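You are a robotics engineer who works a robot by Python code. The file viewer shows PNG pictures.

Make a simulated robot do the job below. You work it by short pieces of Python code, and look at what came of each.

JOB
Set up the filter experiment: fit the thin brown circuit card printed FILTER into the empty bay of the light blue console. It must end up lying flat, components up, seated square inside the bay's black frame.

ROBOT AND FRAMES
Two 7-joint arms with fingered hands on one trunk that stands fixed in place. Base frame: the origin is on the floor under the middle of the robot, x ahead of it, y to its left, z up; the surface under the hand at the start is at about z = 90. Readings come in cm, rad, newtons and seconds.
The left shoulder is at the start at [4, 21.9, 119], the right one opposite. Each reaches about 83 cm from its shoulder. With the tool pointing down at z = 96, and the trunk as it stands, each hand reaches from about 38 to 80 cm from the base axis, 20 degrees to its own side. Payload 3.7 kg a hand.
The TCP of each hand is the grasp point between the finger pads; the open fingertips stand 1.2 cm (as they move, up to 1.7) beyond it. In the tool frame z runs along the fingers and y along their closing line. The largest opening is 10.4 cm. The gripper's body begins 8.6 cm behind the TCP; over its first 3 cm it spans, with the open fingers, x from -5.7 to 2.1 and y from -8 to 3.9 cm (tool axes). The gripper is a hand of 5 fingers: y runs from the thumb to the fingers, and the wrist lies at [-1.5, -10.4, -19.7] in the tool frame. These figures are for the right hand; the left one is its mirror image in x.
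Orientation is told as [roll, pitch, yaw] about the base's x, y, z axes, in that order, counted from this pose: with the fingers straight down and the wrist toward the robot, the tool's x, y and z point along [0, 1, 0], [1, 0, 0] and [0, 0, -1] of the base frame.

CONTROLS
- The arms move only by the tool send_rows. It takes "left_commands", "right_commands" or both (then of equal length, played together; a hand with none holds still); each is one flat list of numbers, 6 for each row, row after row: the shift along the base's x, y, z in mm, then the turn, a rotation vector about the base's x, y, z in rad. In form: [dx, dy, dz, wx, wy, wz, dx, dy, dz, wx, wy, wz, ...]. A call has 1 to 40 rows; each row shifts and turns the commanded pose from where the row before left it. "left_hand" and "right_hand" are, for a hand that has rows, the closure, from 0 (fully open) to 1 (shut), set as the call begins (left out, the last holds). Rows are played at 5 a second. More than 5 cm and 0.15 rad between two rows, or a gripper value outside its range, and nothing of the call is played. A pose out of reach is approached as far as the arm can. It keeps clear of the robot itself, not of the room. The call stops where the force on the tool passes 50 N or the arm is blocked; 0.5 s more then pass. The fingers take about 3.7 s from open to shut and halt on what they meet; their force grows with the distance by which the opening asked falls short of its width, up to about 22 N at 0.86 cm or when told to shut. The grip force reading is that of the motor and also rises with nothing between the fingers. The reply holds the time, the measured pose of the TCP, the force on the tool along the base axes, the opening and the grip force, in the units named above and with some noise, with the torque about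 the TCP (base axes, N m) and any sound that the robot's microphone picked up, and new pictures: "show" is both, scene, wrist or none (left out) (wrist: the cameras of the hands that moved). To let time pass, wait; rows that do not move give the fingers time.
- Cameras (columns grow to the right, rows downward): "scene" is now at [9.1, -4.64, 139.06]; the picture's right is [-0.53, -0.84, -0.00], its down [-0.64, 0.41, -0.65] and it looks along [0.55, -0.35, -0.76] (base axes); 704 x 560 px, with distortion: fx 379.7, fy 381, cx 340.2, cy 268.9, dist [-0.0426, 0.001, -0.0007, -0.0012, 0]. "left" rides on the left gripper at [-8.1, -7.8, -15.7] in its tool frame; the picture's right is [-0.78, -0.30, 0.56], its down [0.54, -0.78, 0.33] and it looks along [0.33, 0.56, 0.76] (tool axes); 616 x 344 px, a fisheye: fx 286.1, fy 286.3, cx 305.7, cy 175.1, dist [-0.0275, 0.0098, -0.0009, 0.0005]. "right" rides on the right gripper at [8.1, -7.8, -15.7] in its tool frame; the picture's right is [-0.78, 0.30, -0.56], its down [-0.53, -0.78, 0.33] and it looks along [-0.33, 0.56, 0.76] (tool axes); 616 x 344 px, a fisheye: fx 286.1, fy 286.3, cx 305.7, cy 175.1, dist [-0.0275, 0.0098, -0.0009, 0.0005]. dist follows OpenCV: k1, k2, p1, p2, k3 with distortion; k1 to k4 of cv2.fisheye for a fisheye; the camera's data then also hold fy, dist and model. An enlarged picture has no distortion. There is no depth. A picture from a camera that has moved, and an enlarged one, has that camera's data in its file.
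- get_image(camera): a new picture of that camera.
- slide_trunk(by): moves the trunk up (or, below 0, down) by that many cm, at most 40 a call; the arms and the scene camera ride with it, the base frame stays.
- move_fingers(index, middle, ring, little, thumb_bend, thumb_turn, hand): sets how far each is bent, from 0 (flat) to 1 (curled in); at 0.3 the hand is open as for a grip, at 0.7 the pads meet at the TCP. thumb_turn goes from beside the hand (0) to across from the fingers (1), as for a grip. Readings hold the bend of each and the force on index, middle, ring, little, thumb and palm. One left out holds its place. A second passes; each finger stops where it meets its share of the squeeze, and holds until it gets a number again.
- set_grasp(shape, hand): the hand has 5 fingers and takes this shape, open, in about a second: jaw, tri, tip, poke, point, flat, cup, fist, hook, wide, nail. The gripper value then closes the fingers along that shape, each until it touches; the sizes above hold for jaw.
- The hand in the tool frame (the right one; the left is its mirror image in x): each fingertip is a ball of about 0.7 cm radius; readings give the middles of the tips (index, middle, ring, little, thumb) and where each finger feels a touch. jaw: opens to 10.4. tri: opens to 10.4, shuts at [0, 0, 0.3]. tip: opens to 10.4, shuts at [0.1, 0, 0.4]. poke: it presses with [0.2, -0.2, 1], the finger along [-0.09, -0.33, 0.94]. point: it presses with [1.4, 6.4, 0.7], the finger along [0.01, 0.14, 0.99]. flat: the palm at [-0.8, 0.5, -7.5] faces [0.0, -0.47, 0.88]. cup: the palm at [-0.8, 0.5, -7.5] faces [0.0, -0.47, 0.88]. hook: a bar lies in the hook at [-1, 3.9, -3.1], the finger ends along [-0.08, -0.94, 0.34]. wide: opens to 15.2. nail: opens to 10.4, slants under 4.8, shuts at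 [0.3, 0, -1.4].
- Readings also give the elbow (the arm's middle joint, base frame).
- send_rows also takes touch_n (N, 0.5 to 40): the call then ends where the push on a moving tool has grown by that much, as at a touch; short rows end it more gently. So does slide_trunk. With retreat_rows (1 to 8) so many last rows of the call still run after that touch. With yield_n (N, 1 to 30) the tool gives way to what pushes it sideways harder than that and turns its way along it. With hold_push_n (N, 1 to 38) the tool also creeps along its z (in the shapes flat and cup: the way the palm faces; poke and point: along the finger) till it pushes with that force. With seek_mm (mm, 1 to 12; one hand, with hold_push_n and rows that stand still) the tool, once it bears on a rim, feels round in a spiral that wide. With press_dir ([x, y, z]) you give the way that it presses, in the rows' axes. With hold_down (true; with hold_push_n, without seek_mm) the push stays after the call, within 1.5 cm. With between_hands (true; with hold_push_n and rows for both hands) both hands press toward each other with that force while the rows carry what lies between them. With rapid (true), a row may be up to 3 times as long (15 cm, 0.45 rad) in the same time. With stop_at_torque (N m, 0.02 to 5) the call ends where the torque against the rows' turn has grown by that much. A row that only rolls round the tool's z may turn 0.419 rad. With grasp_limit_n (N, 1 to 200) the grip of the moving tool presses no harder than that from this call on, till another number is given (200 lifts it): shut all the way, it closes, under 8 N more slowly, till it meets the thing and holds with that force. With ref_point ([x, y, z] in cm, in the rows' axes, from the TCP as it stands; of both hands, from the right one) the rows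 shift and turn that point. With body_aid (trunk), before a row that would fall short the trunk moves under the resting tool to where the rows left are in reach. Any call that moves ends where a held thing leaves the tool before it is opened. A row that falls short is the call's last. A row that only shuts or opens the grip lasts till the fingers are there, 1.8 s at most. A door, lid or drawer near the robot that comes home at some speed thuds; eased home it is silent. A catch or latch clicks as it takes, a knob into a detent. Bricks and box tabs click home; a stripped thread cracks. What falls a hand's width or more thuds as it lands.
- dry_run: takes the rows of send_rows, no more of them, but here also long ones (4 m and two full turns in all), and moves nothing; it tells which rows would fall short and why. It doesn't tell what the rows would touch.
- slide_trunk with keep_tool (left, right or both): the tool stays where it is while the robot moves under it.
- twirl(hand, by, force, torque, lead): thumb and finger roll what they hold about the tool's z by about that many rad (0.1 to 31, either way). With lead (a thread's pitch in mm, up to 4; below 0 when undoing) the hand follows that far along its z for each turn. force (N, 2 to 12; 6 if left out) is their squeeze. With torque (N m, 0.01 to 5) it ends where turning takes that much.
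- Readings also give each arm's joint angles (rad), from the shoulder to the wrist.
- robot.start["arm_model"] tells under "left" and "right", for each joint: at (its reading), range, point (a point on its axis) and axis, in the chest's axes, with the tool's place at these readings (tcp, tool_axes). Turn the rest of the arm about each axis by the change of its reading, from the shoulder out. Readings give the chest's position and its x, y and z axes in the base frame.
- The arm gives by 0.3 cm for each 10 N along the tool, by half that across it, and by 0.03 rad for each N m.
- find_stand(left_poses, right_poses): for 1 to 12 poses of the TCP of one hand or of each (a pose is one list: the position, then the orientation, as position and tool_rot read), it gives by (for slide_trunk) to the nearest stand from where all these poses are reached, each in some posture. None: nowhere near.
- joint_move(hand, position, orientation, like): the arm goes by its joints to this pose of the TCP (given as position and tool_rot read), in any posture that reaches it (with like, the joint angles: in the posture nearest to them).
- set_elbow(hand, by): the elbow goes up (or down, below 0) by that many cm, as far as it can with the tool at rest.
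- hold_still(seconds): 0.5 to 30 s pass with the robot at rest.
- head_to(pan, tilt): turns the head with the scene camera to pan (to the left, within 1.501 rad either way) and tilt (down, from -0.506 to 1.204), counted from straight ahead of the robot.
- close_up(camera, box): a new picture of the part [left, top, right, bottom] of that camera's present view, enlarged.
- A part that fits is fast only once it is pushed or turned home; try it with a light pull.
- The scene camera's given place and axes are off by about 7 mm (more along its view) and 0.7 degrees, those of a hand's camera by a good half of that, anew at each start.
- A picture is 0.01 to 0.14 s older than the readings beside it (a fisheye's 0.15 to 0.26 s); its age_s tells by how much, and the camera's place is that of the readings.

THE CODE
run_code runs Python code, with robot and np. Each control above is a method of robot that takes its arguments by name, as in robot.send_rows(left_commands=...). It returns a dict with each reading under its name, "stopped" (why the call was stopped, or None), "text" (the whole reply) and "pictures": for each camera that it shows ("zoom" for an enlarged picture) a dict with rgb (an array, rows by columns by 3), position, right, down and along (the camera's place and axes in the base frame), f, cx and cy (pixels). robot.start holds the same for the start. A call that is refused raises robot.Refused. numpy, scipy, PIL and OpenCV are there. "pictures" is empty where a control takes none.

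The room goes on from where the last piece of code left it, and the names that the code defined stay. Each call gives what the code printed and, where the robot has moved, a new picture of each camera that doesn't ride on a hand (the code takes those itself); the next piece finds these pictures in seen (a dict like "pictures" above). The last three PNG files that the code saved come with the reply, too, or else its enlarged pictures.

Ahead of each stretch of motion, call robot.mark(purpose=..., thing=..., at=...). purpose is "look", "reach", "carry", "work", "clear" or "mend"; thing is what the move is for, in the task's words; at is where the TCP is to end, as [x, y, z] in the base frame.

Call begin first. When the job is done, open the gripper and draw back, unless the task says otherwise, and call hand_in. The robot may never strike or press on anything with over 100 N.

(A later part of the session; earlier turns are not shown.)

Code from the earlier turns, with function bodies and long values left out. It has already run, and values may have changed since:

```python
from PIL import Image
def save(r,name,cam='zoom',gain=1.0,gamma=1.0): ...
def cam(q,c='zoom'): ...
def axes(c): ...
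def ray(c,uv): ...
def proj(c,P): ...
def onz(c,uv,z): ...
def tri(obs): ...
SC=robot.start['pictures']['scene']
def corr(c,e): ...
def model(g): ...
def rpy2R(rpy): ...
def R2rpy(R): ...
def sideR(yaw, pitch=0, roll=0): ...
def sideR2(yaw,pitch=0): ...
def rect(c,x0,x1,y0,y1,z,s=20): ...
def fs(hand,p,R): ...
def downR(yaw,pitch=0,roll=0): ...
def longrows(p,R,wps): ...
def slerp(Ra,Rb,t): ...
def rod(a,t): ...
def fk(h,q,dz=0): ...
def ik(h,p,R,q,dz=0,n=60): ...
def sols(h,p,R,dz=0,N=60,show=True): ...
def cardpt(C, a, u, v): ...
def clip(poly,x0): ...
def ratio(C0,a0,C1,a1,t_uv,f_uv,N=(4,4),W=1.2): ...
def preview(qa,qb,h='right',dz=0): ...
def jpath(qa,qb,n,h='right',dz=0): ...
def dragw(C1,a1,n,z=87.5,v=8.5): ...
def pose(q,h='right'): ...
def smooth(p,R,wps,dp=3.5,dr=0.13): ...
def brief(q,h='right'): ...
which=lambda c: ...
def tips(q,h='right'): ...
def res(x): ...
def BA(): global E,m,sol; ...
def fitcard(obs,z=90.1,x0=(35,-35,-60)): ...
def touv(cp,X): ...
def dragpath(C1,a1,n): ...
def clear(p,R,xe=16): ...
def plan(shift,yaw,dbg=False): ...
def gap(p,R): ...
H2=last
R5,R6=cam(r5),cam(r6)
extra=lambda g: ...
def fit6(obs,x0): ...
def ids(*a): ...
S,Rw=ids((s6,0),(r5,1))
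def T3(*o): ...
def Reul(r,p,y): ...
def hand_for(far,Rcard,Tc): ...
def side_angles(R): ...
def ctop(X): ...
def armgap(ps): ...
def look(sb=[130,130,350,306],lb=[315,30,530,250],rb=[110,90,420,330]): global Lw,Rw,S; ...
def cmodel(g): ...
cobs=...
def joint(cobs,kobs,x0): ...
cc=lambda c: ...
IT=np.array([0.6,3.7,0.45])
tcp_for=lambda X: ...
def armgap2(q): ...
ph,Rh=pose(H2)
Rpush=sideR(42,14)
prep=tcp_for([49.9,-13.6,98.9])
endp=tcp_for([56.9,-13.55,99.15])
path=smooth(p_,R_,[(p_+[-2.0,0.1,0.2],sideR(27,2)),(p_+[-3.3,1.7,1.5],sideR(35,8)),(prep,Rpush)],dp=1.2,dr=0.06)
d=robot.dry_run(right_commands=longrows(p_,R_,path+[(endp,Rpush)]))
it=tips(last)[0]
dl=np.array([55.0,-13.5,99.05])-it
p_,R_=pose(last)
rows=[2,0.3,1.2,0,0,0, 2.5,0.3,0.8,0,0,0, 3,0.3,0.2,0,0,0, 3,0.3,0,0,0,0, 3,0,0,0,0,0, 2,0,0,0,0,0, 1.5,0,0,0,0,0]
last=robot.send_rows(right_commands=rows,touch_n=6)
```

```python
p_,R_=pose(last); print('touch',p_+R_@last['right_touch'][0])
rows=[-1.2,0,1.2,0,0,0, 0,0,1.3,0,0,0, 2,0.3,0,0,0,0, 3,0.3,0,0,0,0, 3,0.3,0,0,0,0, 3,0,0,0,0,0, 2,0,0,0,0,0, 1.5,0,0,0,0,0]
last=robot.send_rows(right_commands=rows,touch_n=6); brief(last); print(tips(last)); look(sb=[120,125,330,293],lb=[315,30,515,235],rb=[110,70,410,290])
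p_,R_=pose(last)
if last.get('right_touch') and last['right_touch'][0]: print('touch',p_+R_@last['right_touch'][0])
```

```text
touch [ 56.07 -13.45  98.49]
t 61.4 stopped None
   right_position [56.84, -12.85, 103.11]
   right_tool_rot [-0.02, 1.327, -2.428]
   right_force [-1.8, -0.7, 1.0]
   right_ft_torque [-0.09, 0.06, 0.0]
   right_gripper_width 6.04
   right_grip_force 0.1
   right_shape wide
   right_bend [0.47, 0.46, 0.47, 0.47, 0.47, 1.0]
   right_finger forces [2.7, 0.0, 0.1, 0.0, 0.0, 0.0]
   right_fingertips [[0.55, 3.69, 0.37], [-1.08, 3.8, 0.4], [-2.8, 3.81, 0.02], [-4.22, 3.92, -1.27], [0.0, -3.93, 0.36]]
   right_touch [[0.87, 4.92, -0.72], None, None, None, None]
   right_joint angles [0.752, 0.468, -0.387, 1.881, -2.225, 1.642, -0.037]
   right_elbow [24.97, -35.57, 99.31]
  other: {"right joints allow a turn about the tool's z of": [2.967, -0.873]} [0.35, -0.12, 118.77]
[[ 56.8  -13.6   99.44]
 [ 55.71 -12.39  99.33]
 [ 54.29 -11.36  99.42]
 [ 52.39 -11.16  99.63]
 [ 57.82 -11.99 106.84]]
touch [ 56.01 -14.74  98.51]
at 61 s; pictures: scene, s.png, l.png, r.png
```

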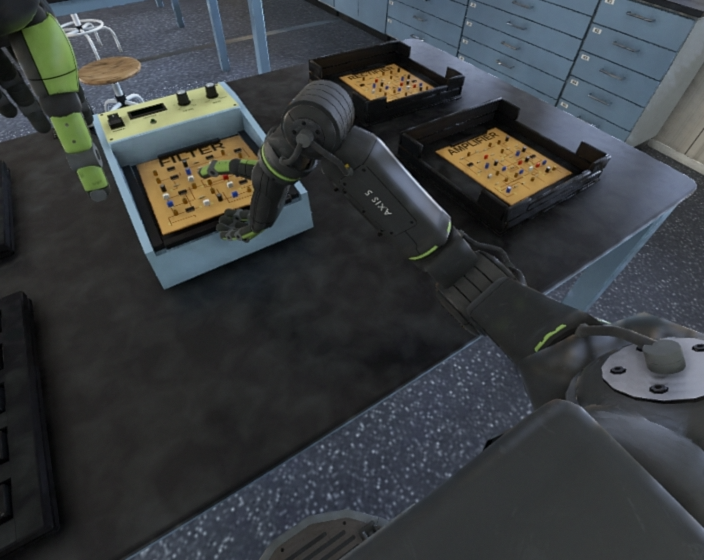

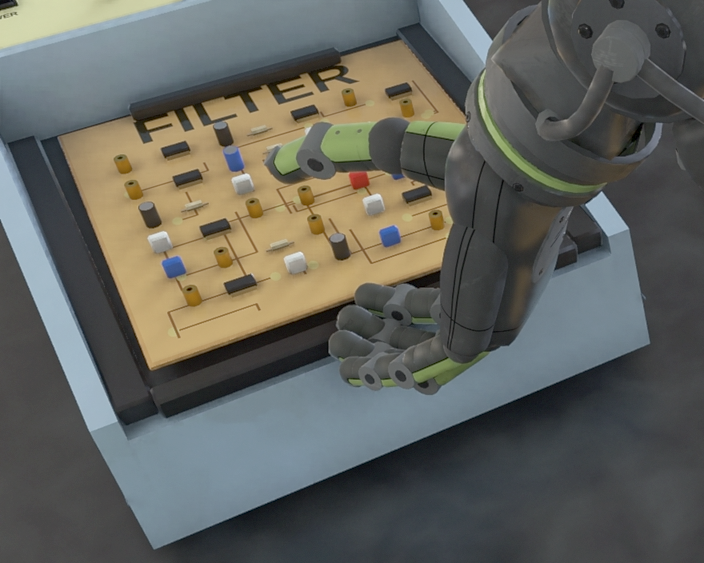

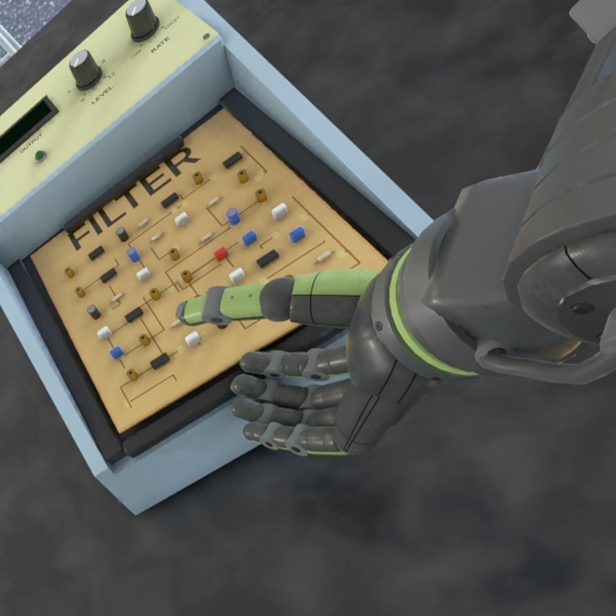

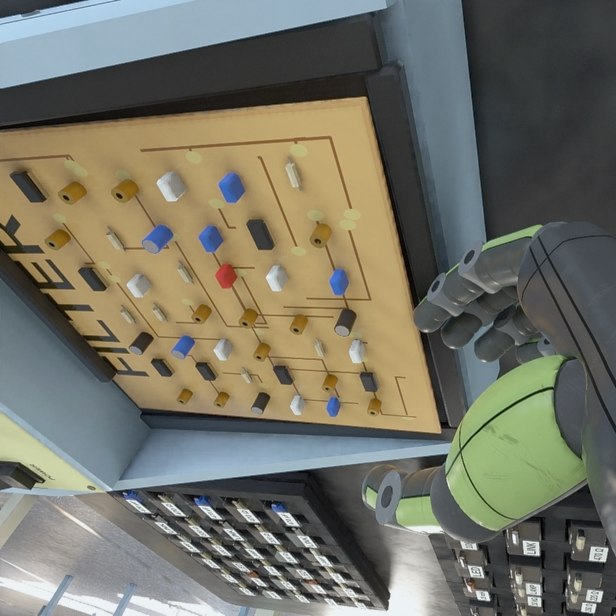

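```python
cfix=[(Lw,(206,36),'scrr'),(Lw,(97,479),'topl'),(Lw,(136,515),'botl'),(S,(155,549),'botl'),(S,(91,432),'topl'),(S,(627,229),'topr'),(S,(650,342),'botr')]
cobs2=cobs+[(Rw,(366,74),'barr')]+cfix
kobs=[(S,(57,138),'TL'),(S,(401,39),'TR'),(S,(152,367),'BL'),(Lw,(30,257),'TL'),(Lw,(224,108),'TR'),(Lw,(119,431),'BL'),(Rw,(364,101),'BR'),(Rw,(439,434),'BL')]
xj=joint(cobs2,kobs,[68,-13.5,99,0,2,0]); EJ=xj[:18].reshape(3,6)
c3=robot.close_up(camera='right',box=[270,160,350,220]); save(c3,'c3.png',gain=1.1,gamma=0.55)
c1=robot.close_up(camera='scene',box=[150,180,267,273]); save(c1,'c1.png',gain=1.1,gamma=0.55)
c2=robot.close_up(camera='left',box=[385,15,445,70]); save(c2,'c2.png',gain=1.2,gamma=0.6)
```

```text
cost 51.28442540918759 134 max 4.355993912544586
{'botl': [54.82, -0.11, 91.35], 'topl': [56.26, -0.12, 98.22], 'barl': [57.33, -3.06, 98.34], 'raill': [80.22, -3.08, 98.34], 'floorl': [80.22, -3.18, 98.01], 'scrl': [81.39, -2.12, 103.33], 'botr': [54.68, -26.8, 91.35], 'topr': [56.12, -26.81, 98.22], 'barr': [57.23, -23.87, 98.34], 'railr': [80.12, -24.09, 98.34], 'floorr': [80.12, -23.99, 98.01], 'scrr': [81.27, -25.06, 103.33]} yaw -0.29011796685857627
card [ 68.6  -13.73  98.62   0.38   2.15  -1.5 ] {'TL': [79.81, -4.08, 98.27], 'TR': [79.28, -23.95, 98.14], 'BR': [57.39, -23.38, 98.96], 'BL': [57.92, -3.5, 99.1]}
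at 61 s; pictures: c3.png, c1.png, c2.png
```

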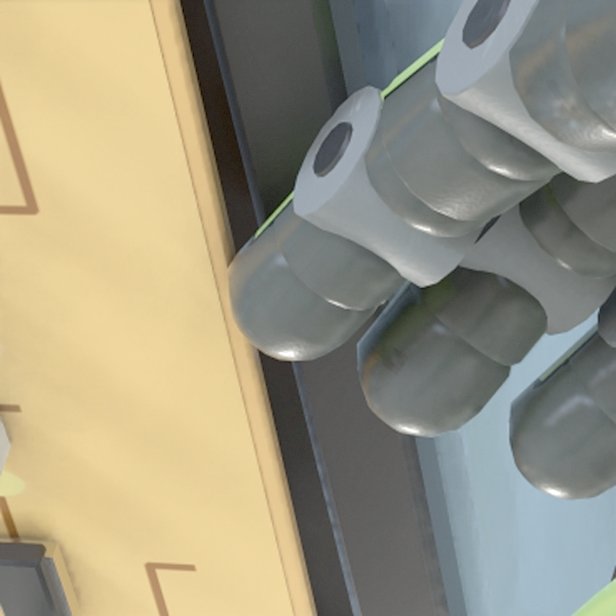

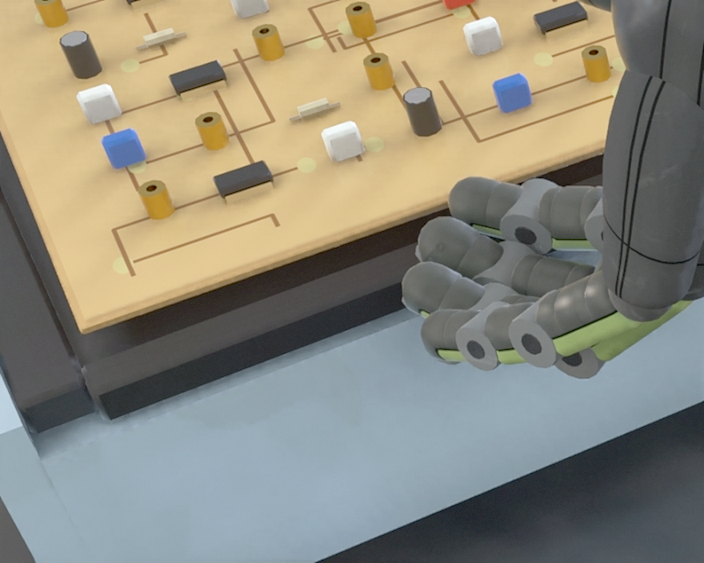

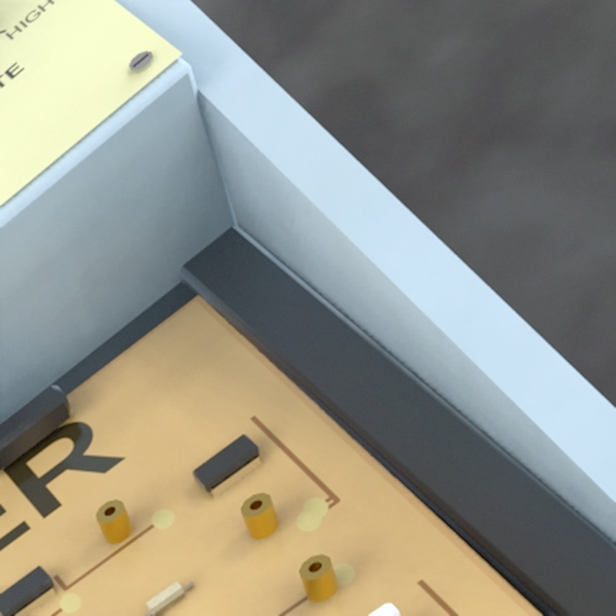

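```python
rows=[1.2,-1.1,0,0,0,0, 1.2,-1.1,0,0,0,0, 0,0,0,0,0,0, -12,0,0.5,0,0,0, -14,-2,3,0,0,0, -6,-2,3,0,0,0]
robot.mark(purpose='work',thing='FILTER circuit card',at=[53.9,-13.5,103.8])
last=robot.send_rows(right_commands=rows); brief(last); look(sb=[110,115,330,291],lb=[305,20,505,225],rb=[70,70,410,300])
```

```text
t 63.1 stopped None
   right_position [53.72, -13.41, 103.68]
   right_tool_rot [-0.004, 1.335, -2.414]
   right_force [-0.9, 0.0, -0.3]
   right_ft_torque [0.0, 0.03, 0.04]
   right_gripper_width 6.04
   right_grip_force 0.0
   right_shape wide
   right_bend [0.47, 0.46, 0.47, 0.47, 0.47, 1.0]
   right_finger forces [0.0, 0.1, 0.0, 0.0, 0.0, 0.0]
   right_fingertips [[0.62, 3.7, 0.41], [-1.08, 3.8, 0.4], [-2.8, 3.81, 0.02], [-4.22, 3.92, -1.27], [0.0, -3.93, 0.36]]
   right_joint angles [0.698, 0.515, -0.354, 2.012, -2.197, 1.672, 0.019]
   right_elbow [23.44, -36.76, 98.93]
  other: {"right joints allow a turn about the tool's z of": [3.142, -0.873]} [0.38, -0.12, 118.77]
at 63 s; pictures: scene, s.png, l.png, r.png
```

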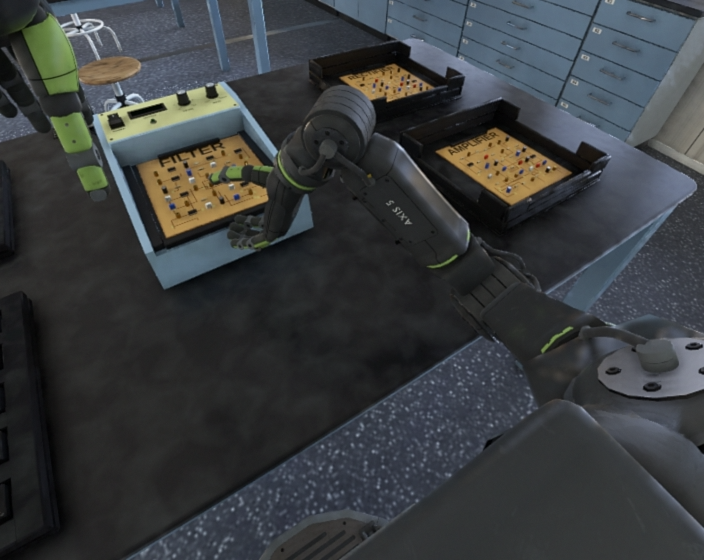

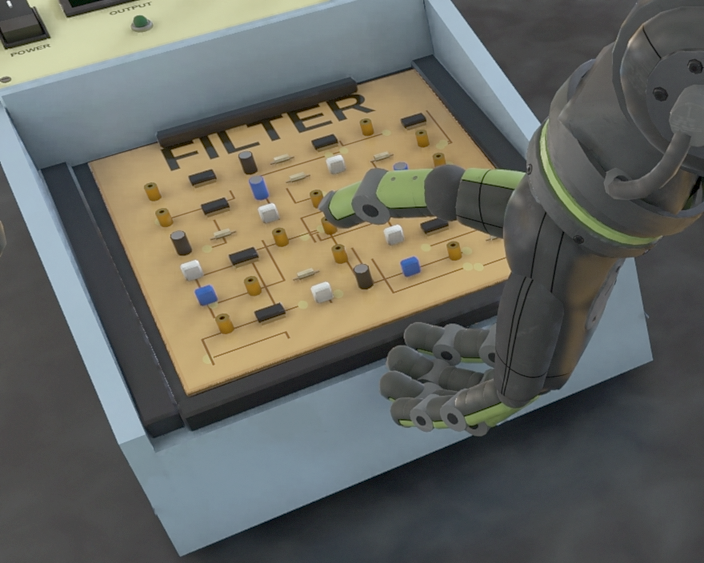

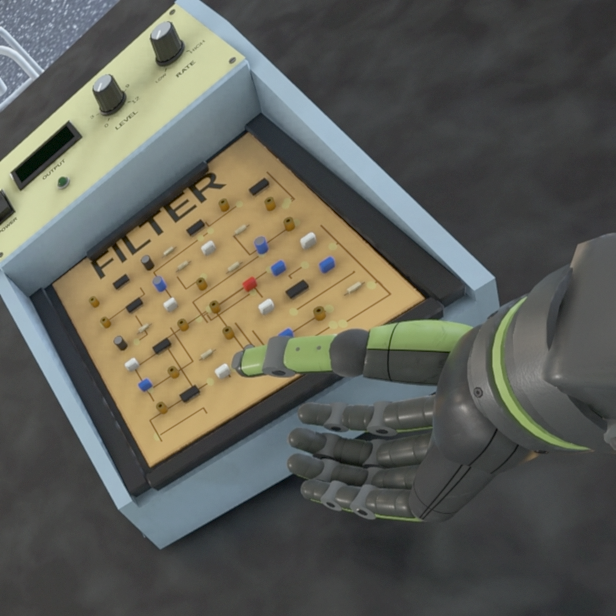

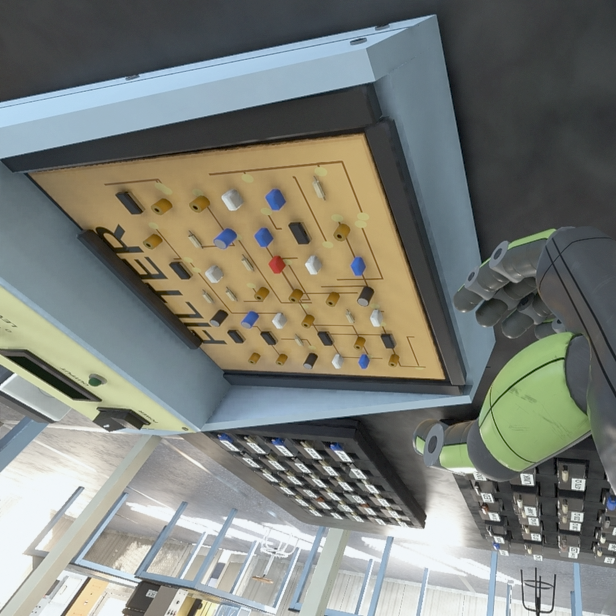

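```python
cobs2=cobs+[(Rw,(366,49),'topr'),(Rw,(436,15),'botr'),(Rw,(364,130),'barr'),(Lw,(232,60),'scrr'),(Lw,(495,277),'topr'),(Lw,(161,549),'botl'),(S,(181,555),'botl'),(S,(652,358),'botr')]
kobs=[(S,(88,164),'TL'),(S,(415,68),'TR'),(S,(188,397),'BL'),(Lw,(52,284),'TL'),(Lw,(250,131),'TR'),(Lw,(150,467),'BL'),(Lw,(427,299),'BR'),(Rw,(363,133),'BR'),(Rw,(445,380),'BL'),(Rw,(28,174),'TR')]
xj=joint(cobs2,kobs,[68,-13.5,98.4,0,0,0])
c3=robot.close_up(camera='right',box=[235,100,315,160]); save(c3,'c3.png',gain=1.1,gamma=0.5)
c1=robot.close_up(camera='left',box=[345,145,405,200]); save(c1,'c1.png',gain=1.1,gamma=0.55)
c2=robot.close_up(camera='right',box=[130,215,335,275]); save(c2,'c2.png',gain=1.1,gamma=0.55)
```

```text
cost 48.30789228496843 138 max 2.7604744963328187
{'botl': [54.42, -0.27, 91.59], 'topl': [55.89, -0.27, 98.41], 'barl': [56.89, -3.25, 98.61], 'raill': [79.58, -3.23, 98.61], 'floorl': [79.58, -3.33, 98.27], 'scrl': [80.84, -2.26, 103.5], 'botr': [54.33, -26.87, 91.59], 'topr': [55.79, -26.88, 98.41], 'barr': [56.81, -23.91, 98.61], 'railr': [79.5, -24.09, 98.61], 'floorr': [79.51, -23.99, 98.27], 'scrr': [80.76, -25.08, 103.5]} yaw -0.20849917964836934
card [ 68.33 -13.91  98.31   0.24  -0.04  -0.89] {'TL': [79.44, -4.14, 98.36], 'TR': [79.13, -24.01, 98.28], 'BR': [57.22, -23.67, 98.26], 'BL': [57.53, -3.8, 98.35]}
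at 63 s; pictures: c3.png, c1.png, c2.png
```

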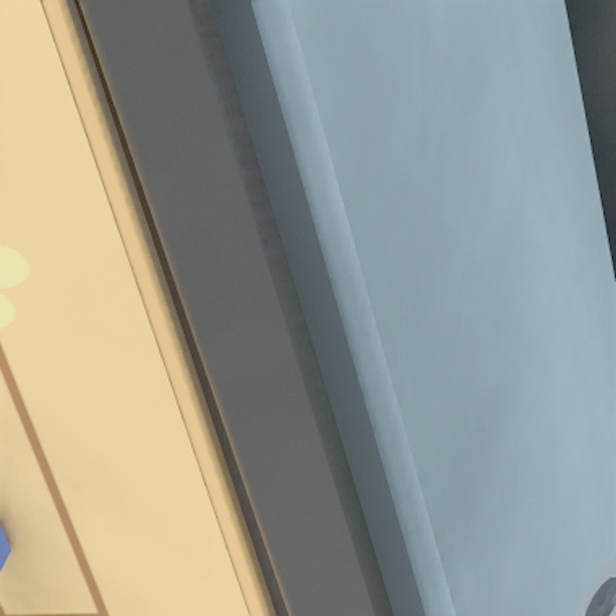

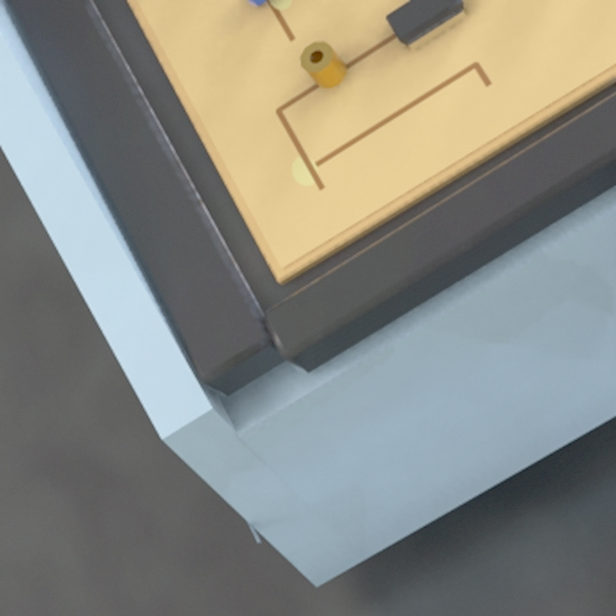

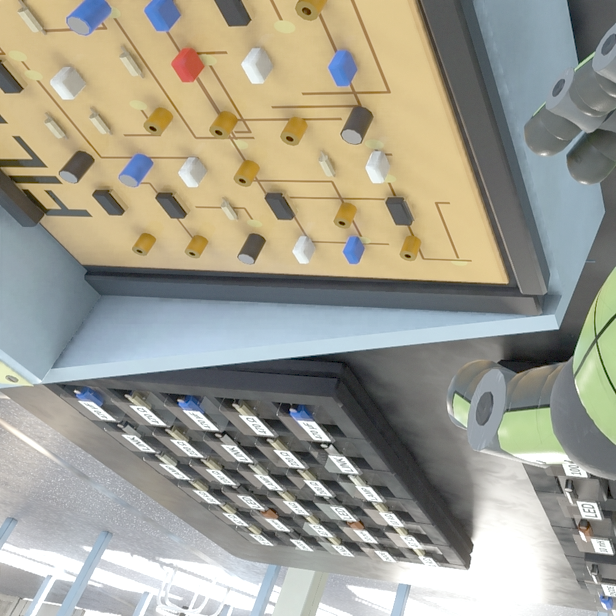

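```python
p_,R_=pose(last); tg=(np.array([42.,-23,109]),sideR(42,8))
path=smooth(p_,R_,[tg],dp=2.0); q_=np.array(last['right_joint angles']); gs=[]
for a_,b_ in path: q_,ok=ik('right',a_,b_,q_); gs.append(armgap2(q_))
rows=longrows(p_,R_,path); d=robot.dry_run(right_commands=rows); print(gs,d['text'])
if d['text'].startswith('every') and min(gs)>=7:
    robot.mark(purpose='clear',thing='FILTER circuit card',at=[42,-23,109])
    last=robot.send_rows(right_commands=rows,right_hand=0.0); brief(last)
    c1=robot.close_up(camera='scene',box=[80,70,330,300]); save(c1,'c1.png',gamma=0.7)
    c2=robot.close_up(camera='left',box=[385,15,500,125]); save(c2,'c2.png',gain=1.1,gamma=0.6)
    im=robot.get_image(camera='scene')['pictures']['scene']['rgb']
    Image.fromarray((0.5*im+0.5*SC['rgb']).astype(np.uint8)).save('c3.png')
```

```text
[8.6, 8.6, 8.8, 9.2, 9.8, 10.5, 11.3, 12.3, 13.0, 13.4] every row is in reach
right fingertips at the last pose, as now bent (base frame): [[42.4, -23.5, 105.3], [41.2, -22.2, 105.2], [39.8, -21.2, 105.3], [38.0, -21.0, 105.2], [42.7, -22.4, 112.8]]
t 65.7 stopped None
   right_position [41.96, -23.01, 108.99]
   right_tool_rot [-0.026, 1.426, -2.436]
   right_force [0.9, 0.5, -0.9]
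   right_ft_torque [-0.01, 0.0, 0.04]
   right_gripper_width 15.16
   right_grip_force 0.2
   right_shape wide
   right_bend [0.14, 0.16, 0.13, 0.0, 0.0, 1.0]
   right_finger forces [0.0, 0.1, 0.0, 0.0, 0.0, 0.0]
   right_fingertips [[0.53, 8.33, -1.32], [-1.14, 8.33, -1.26], [-2.8, 8.43, -1.68], [-4.55, 7.66, -3.73], [0.01, -8.39, -1.44]]
   right_joint angles [0.339, 0.852, 0.187, 2.381, -1.768, 1.663, 0.045]
   right_elbow [12.59, -46.13, 100.31]
  other: {"right joints allow a turn about the tool's z of": [4.189, -0.349]} [0.19, -0.16, 118.77]
at 66 s; pictures: scene, c1.png, c2.png, c3.png
```

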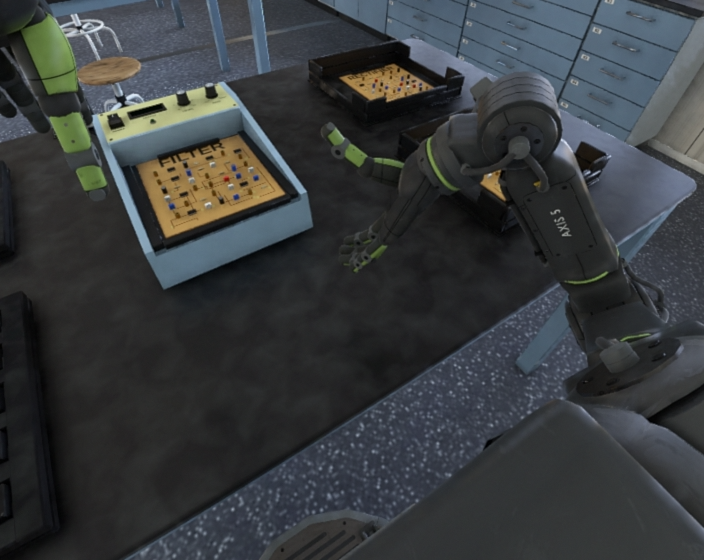

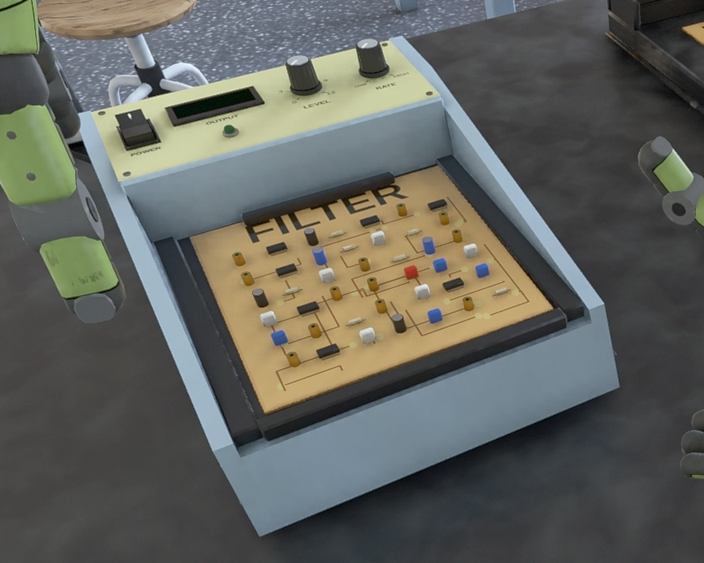

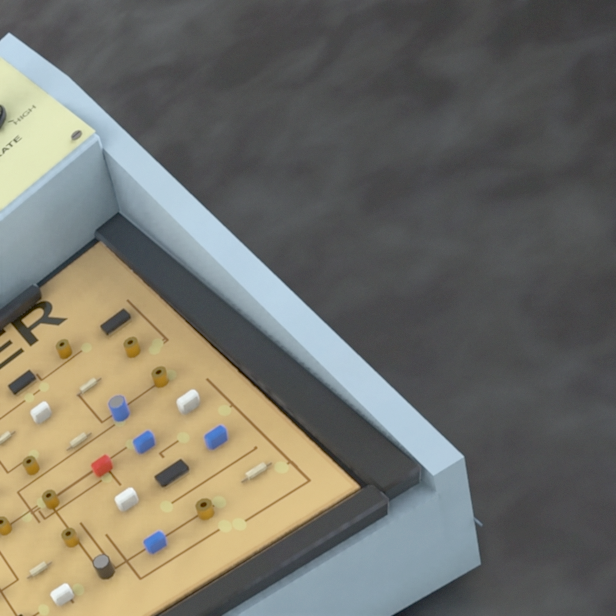

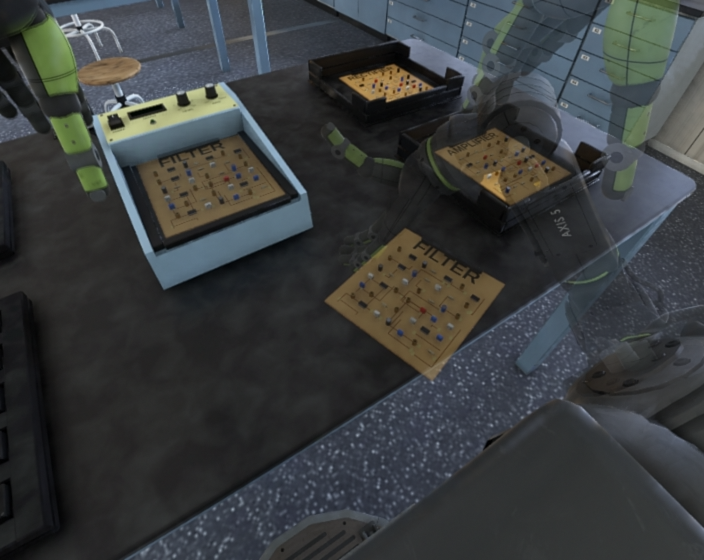

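Request:
hand_in()

```text
Handed in.
```

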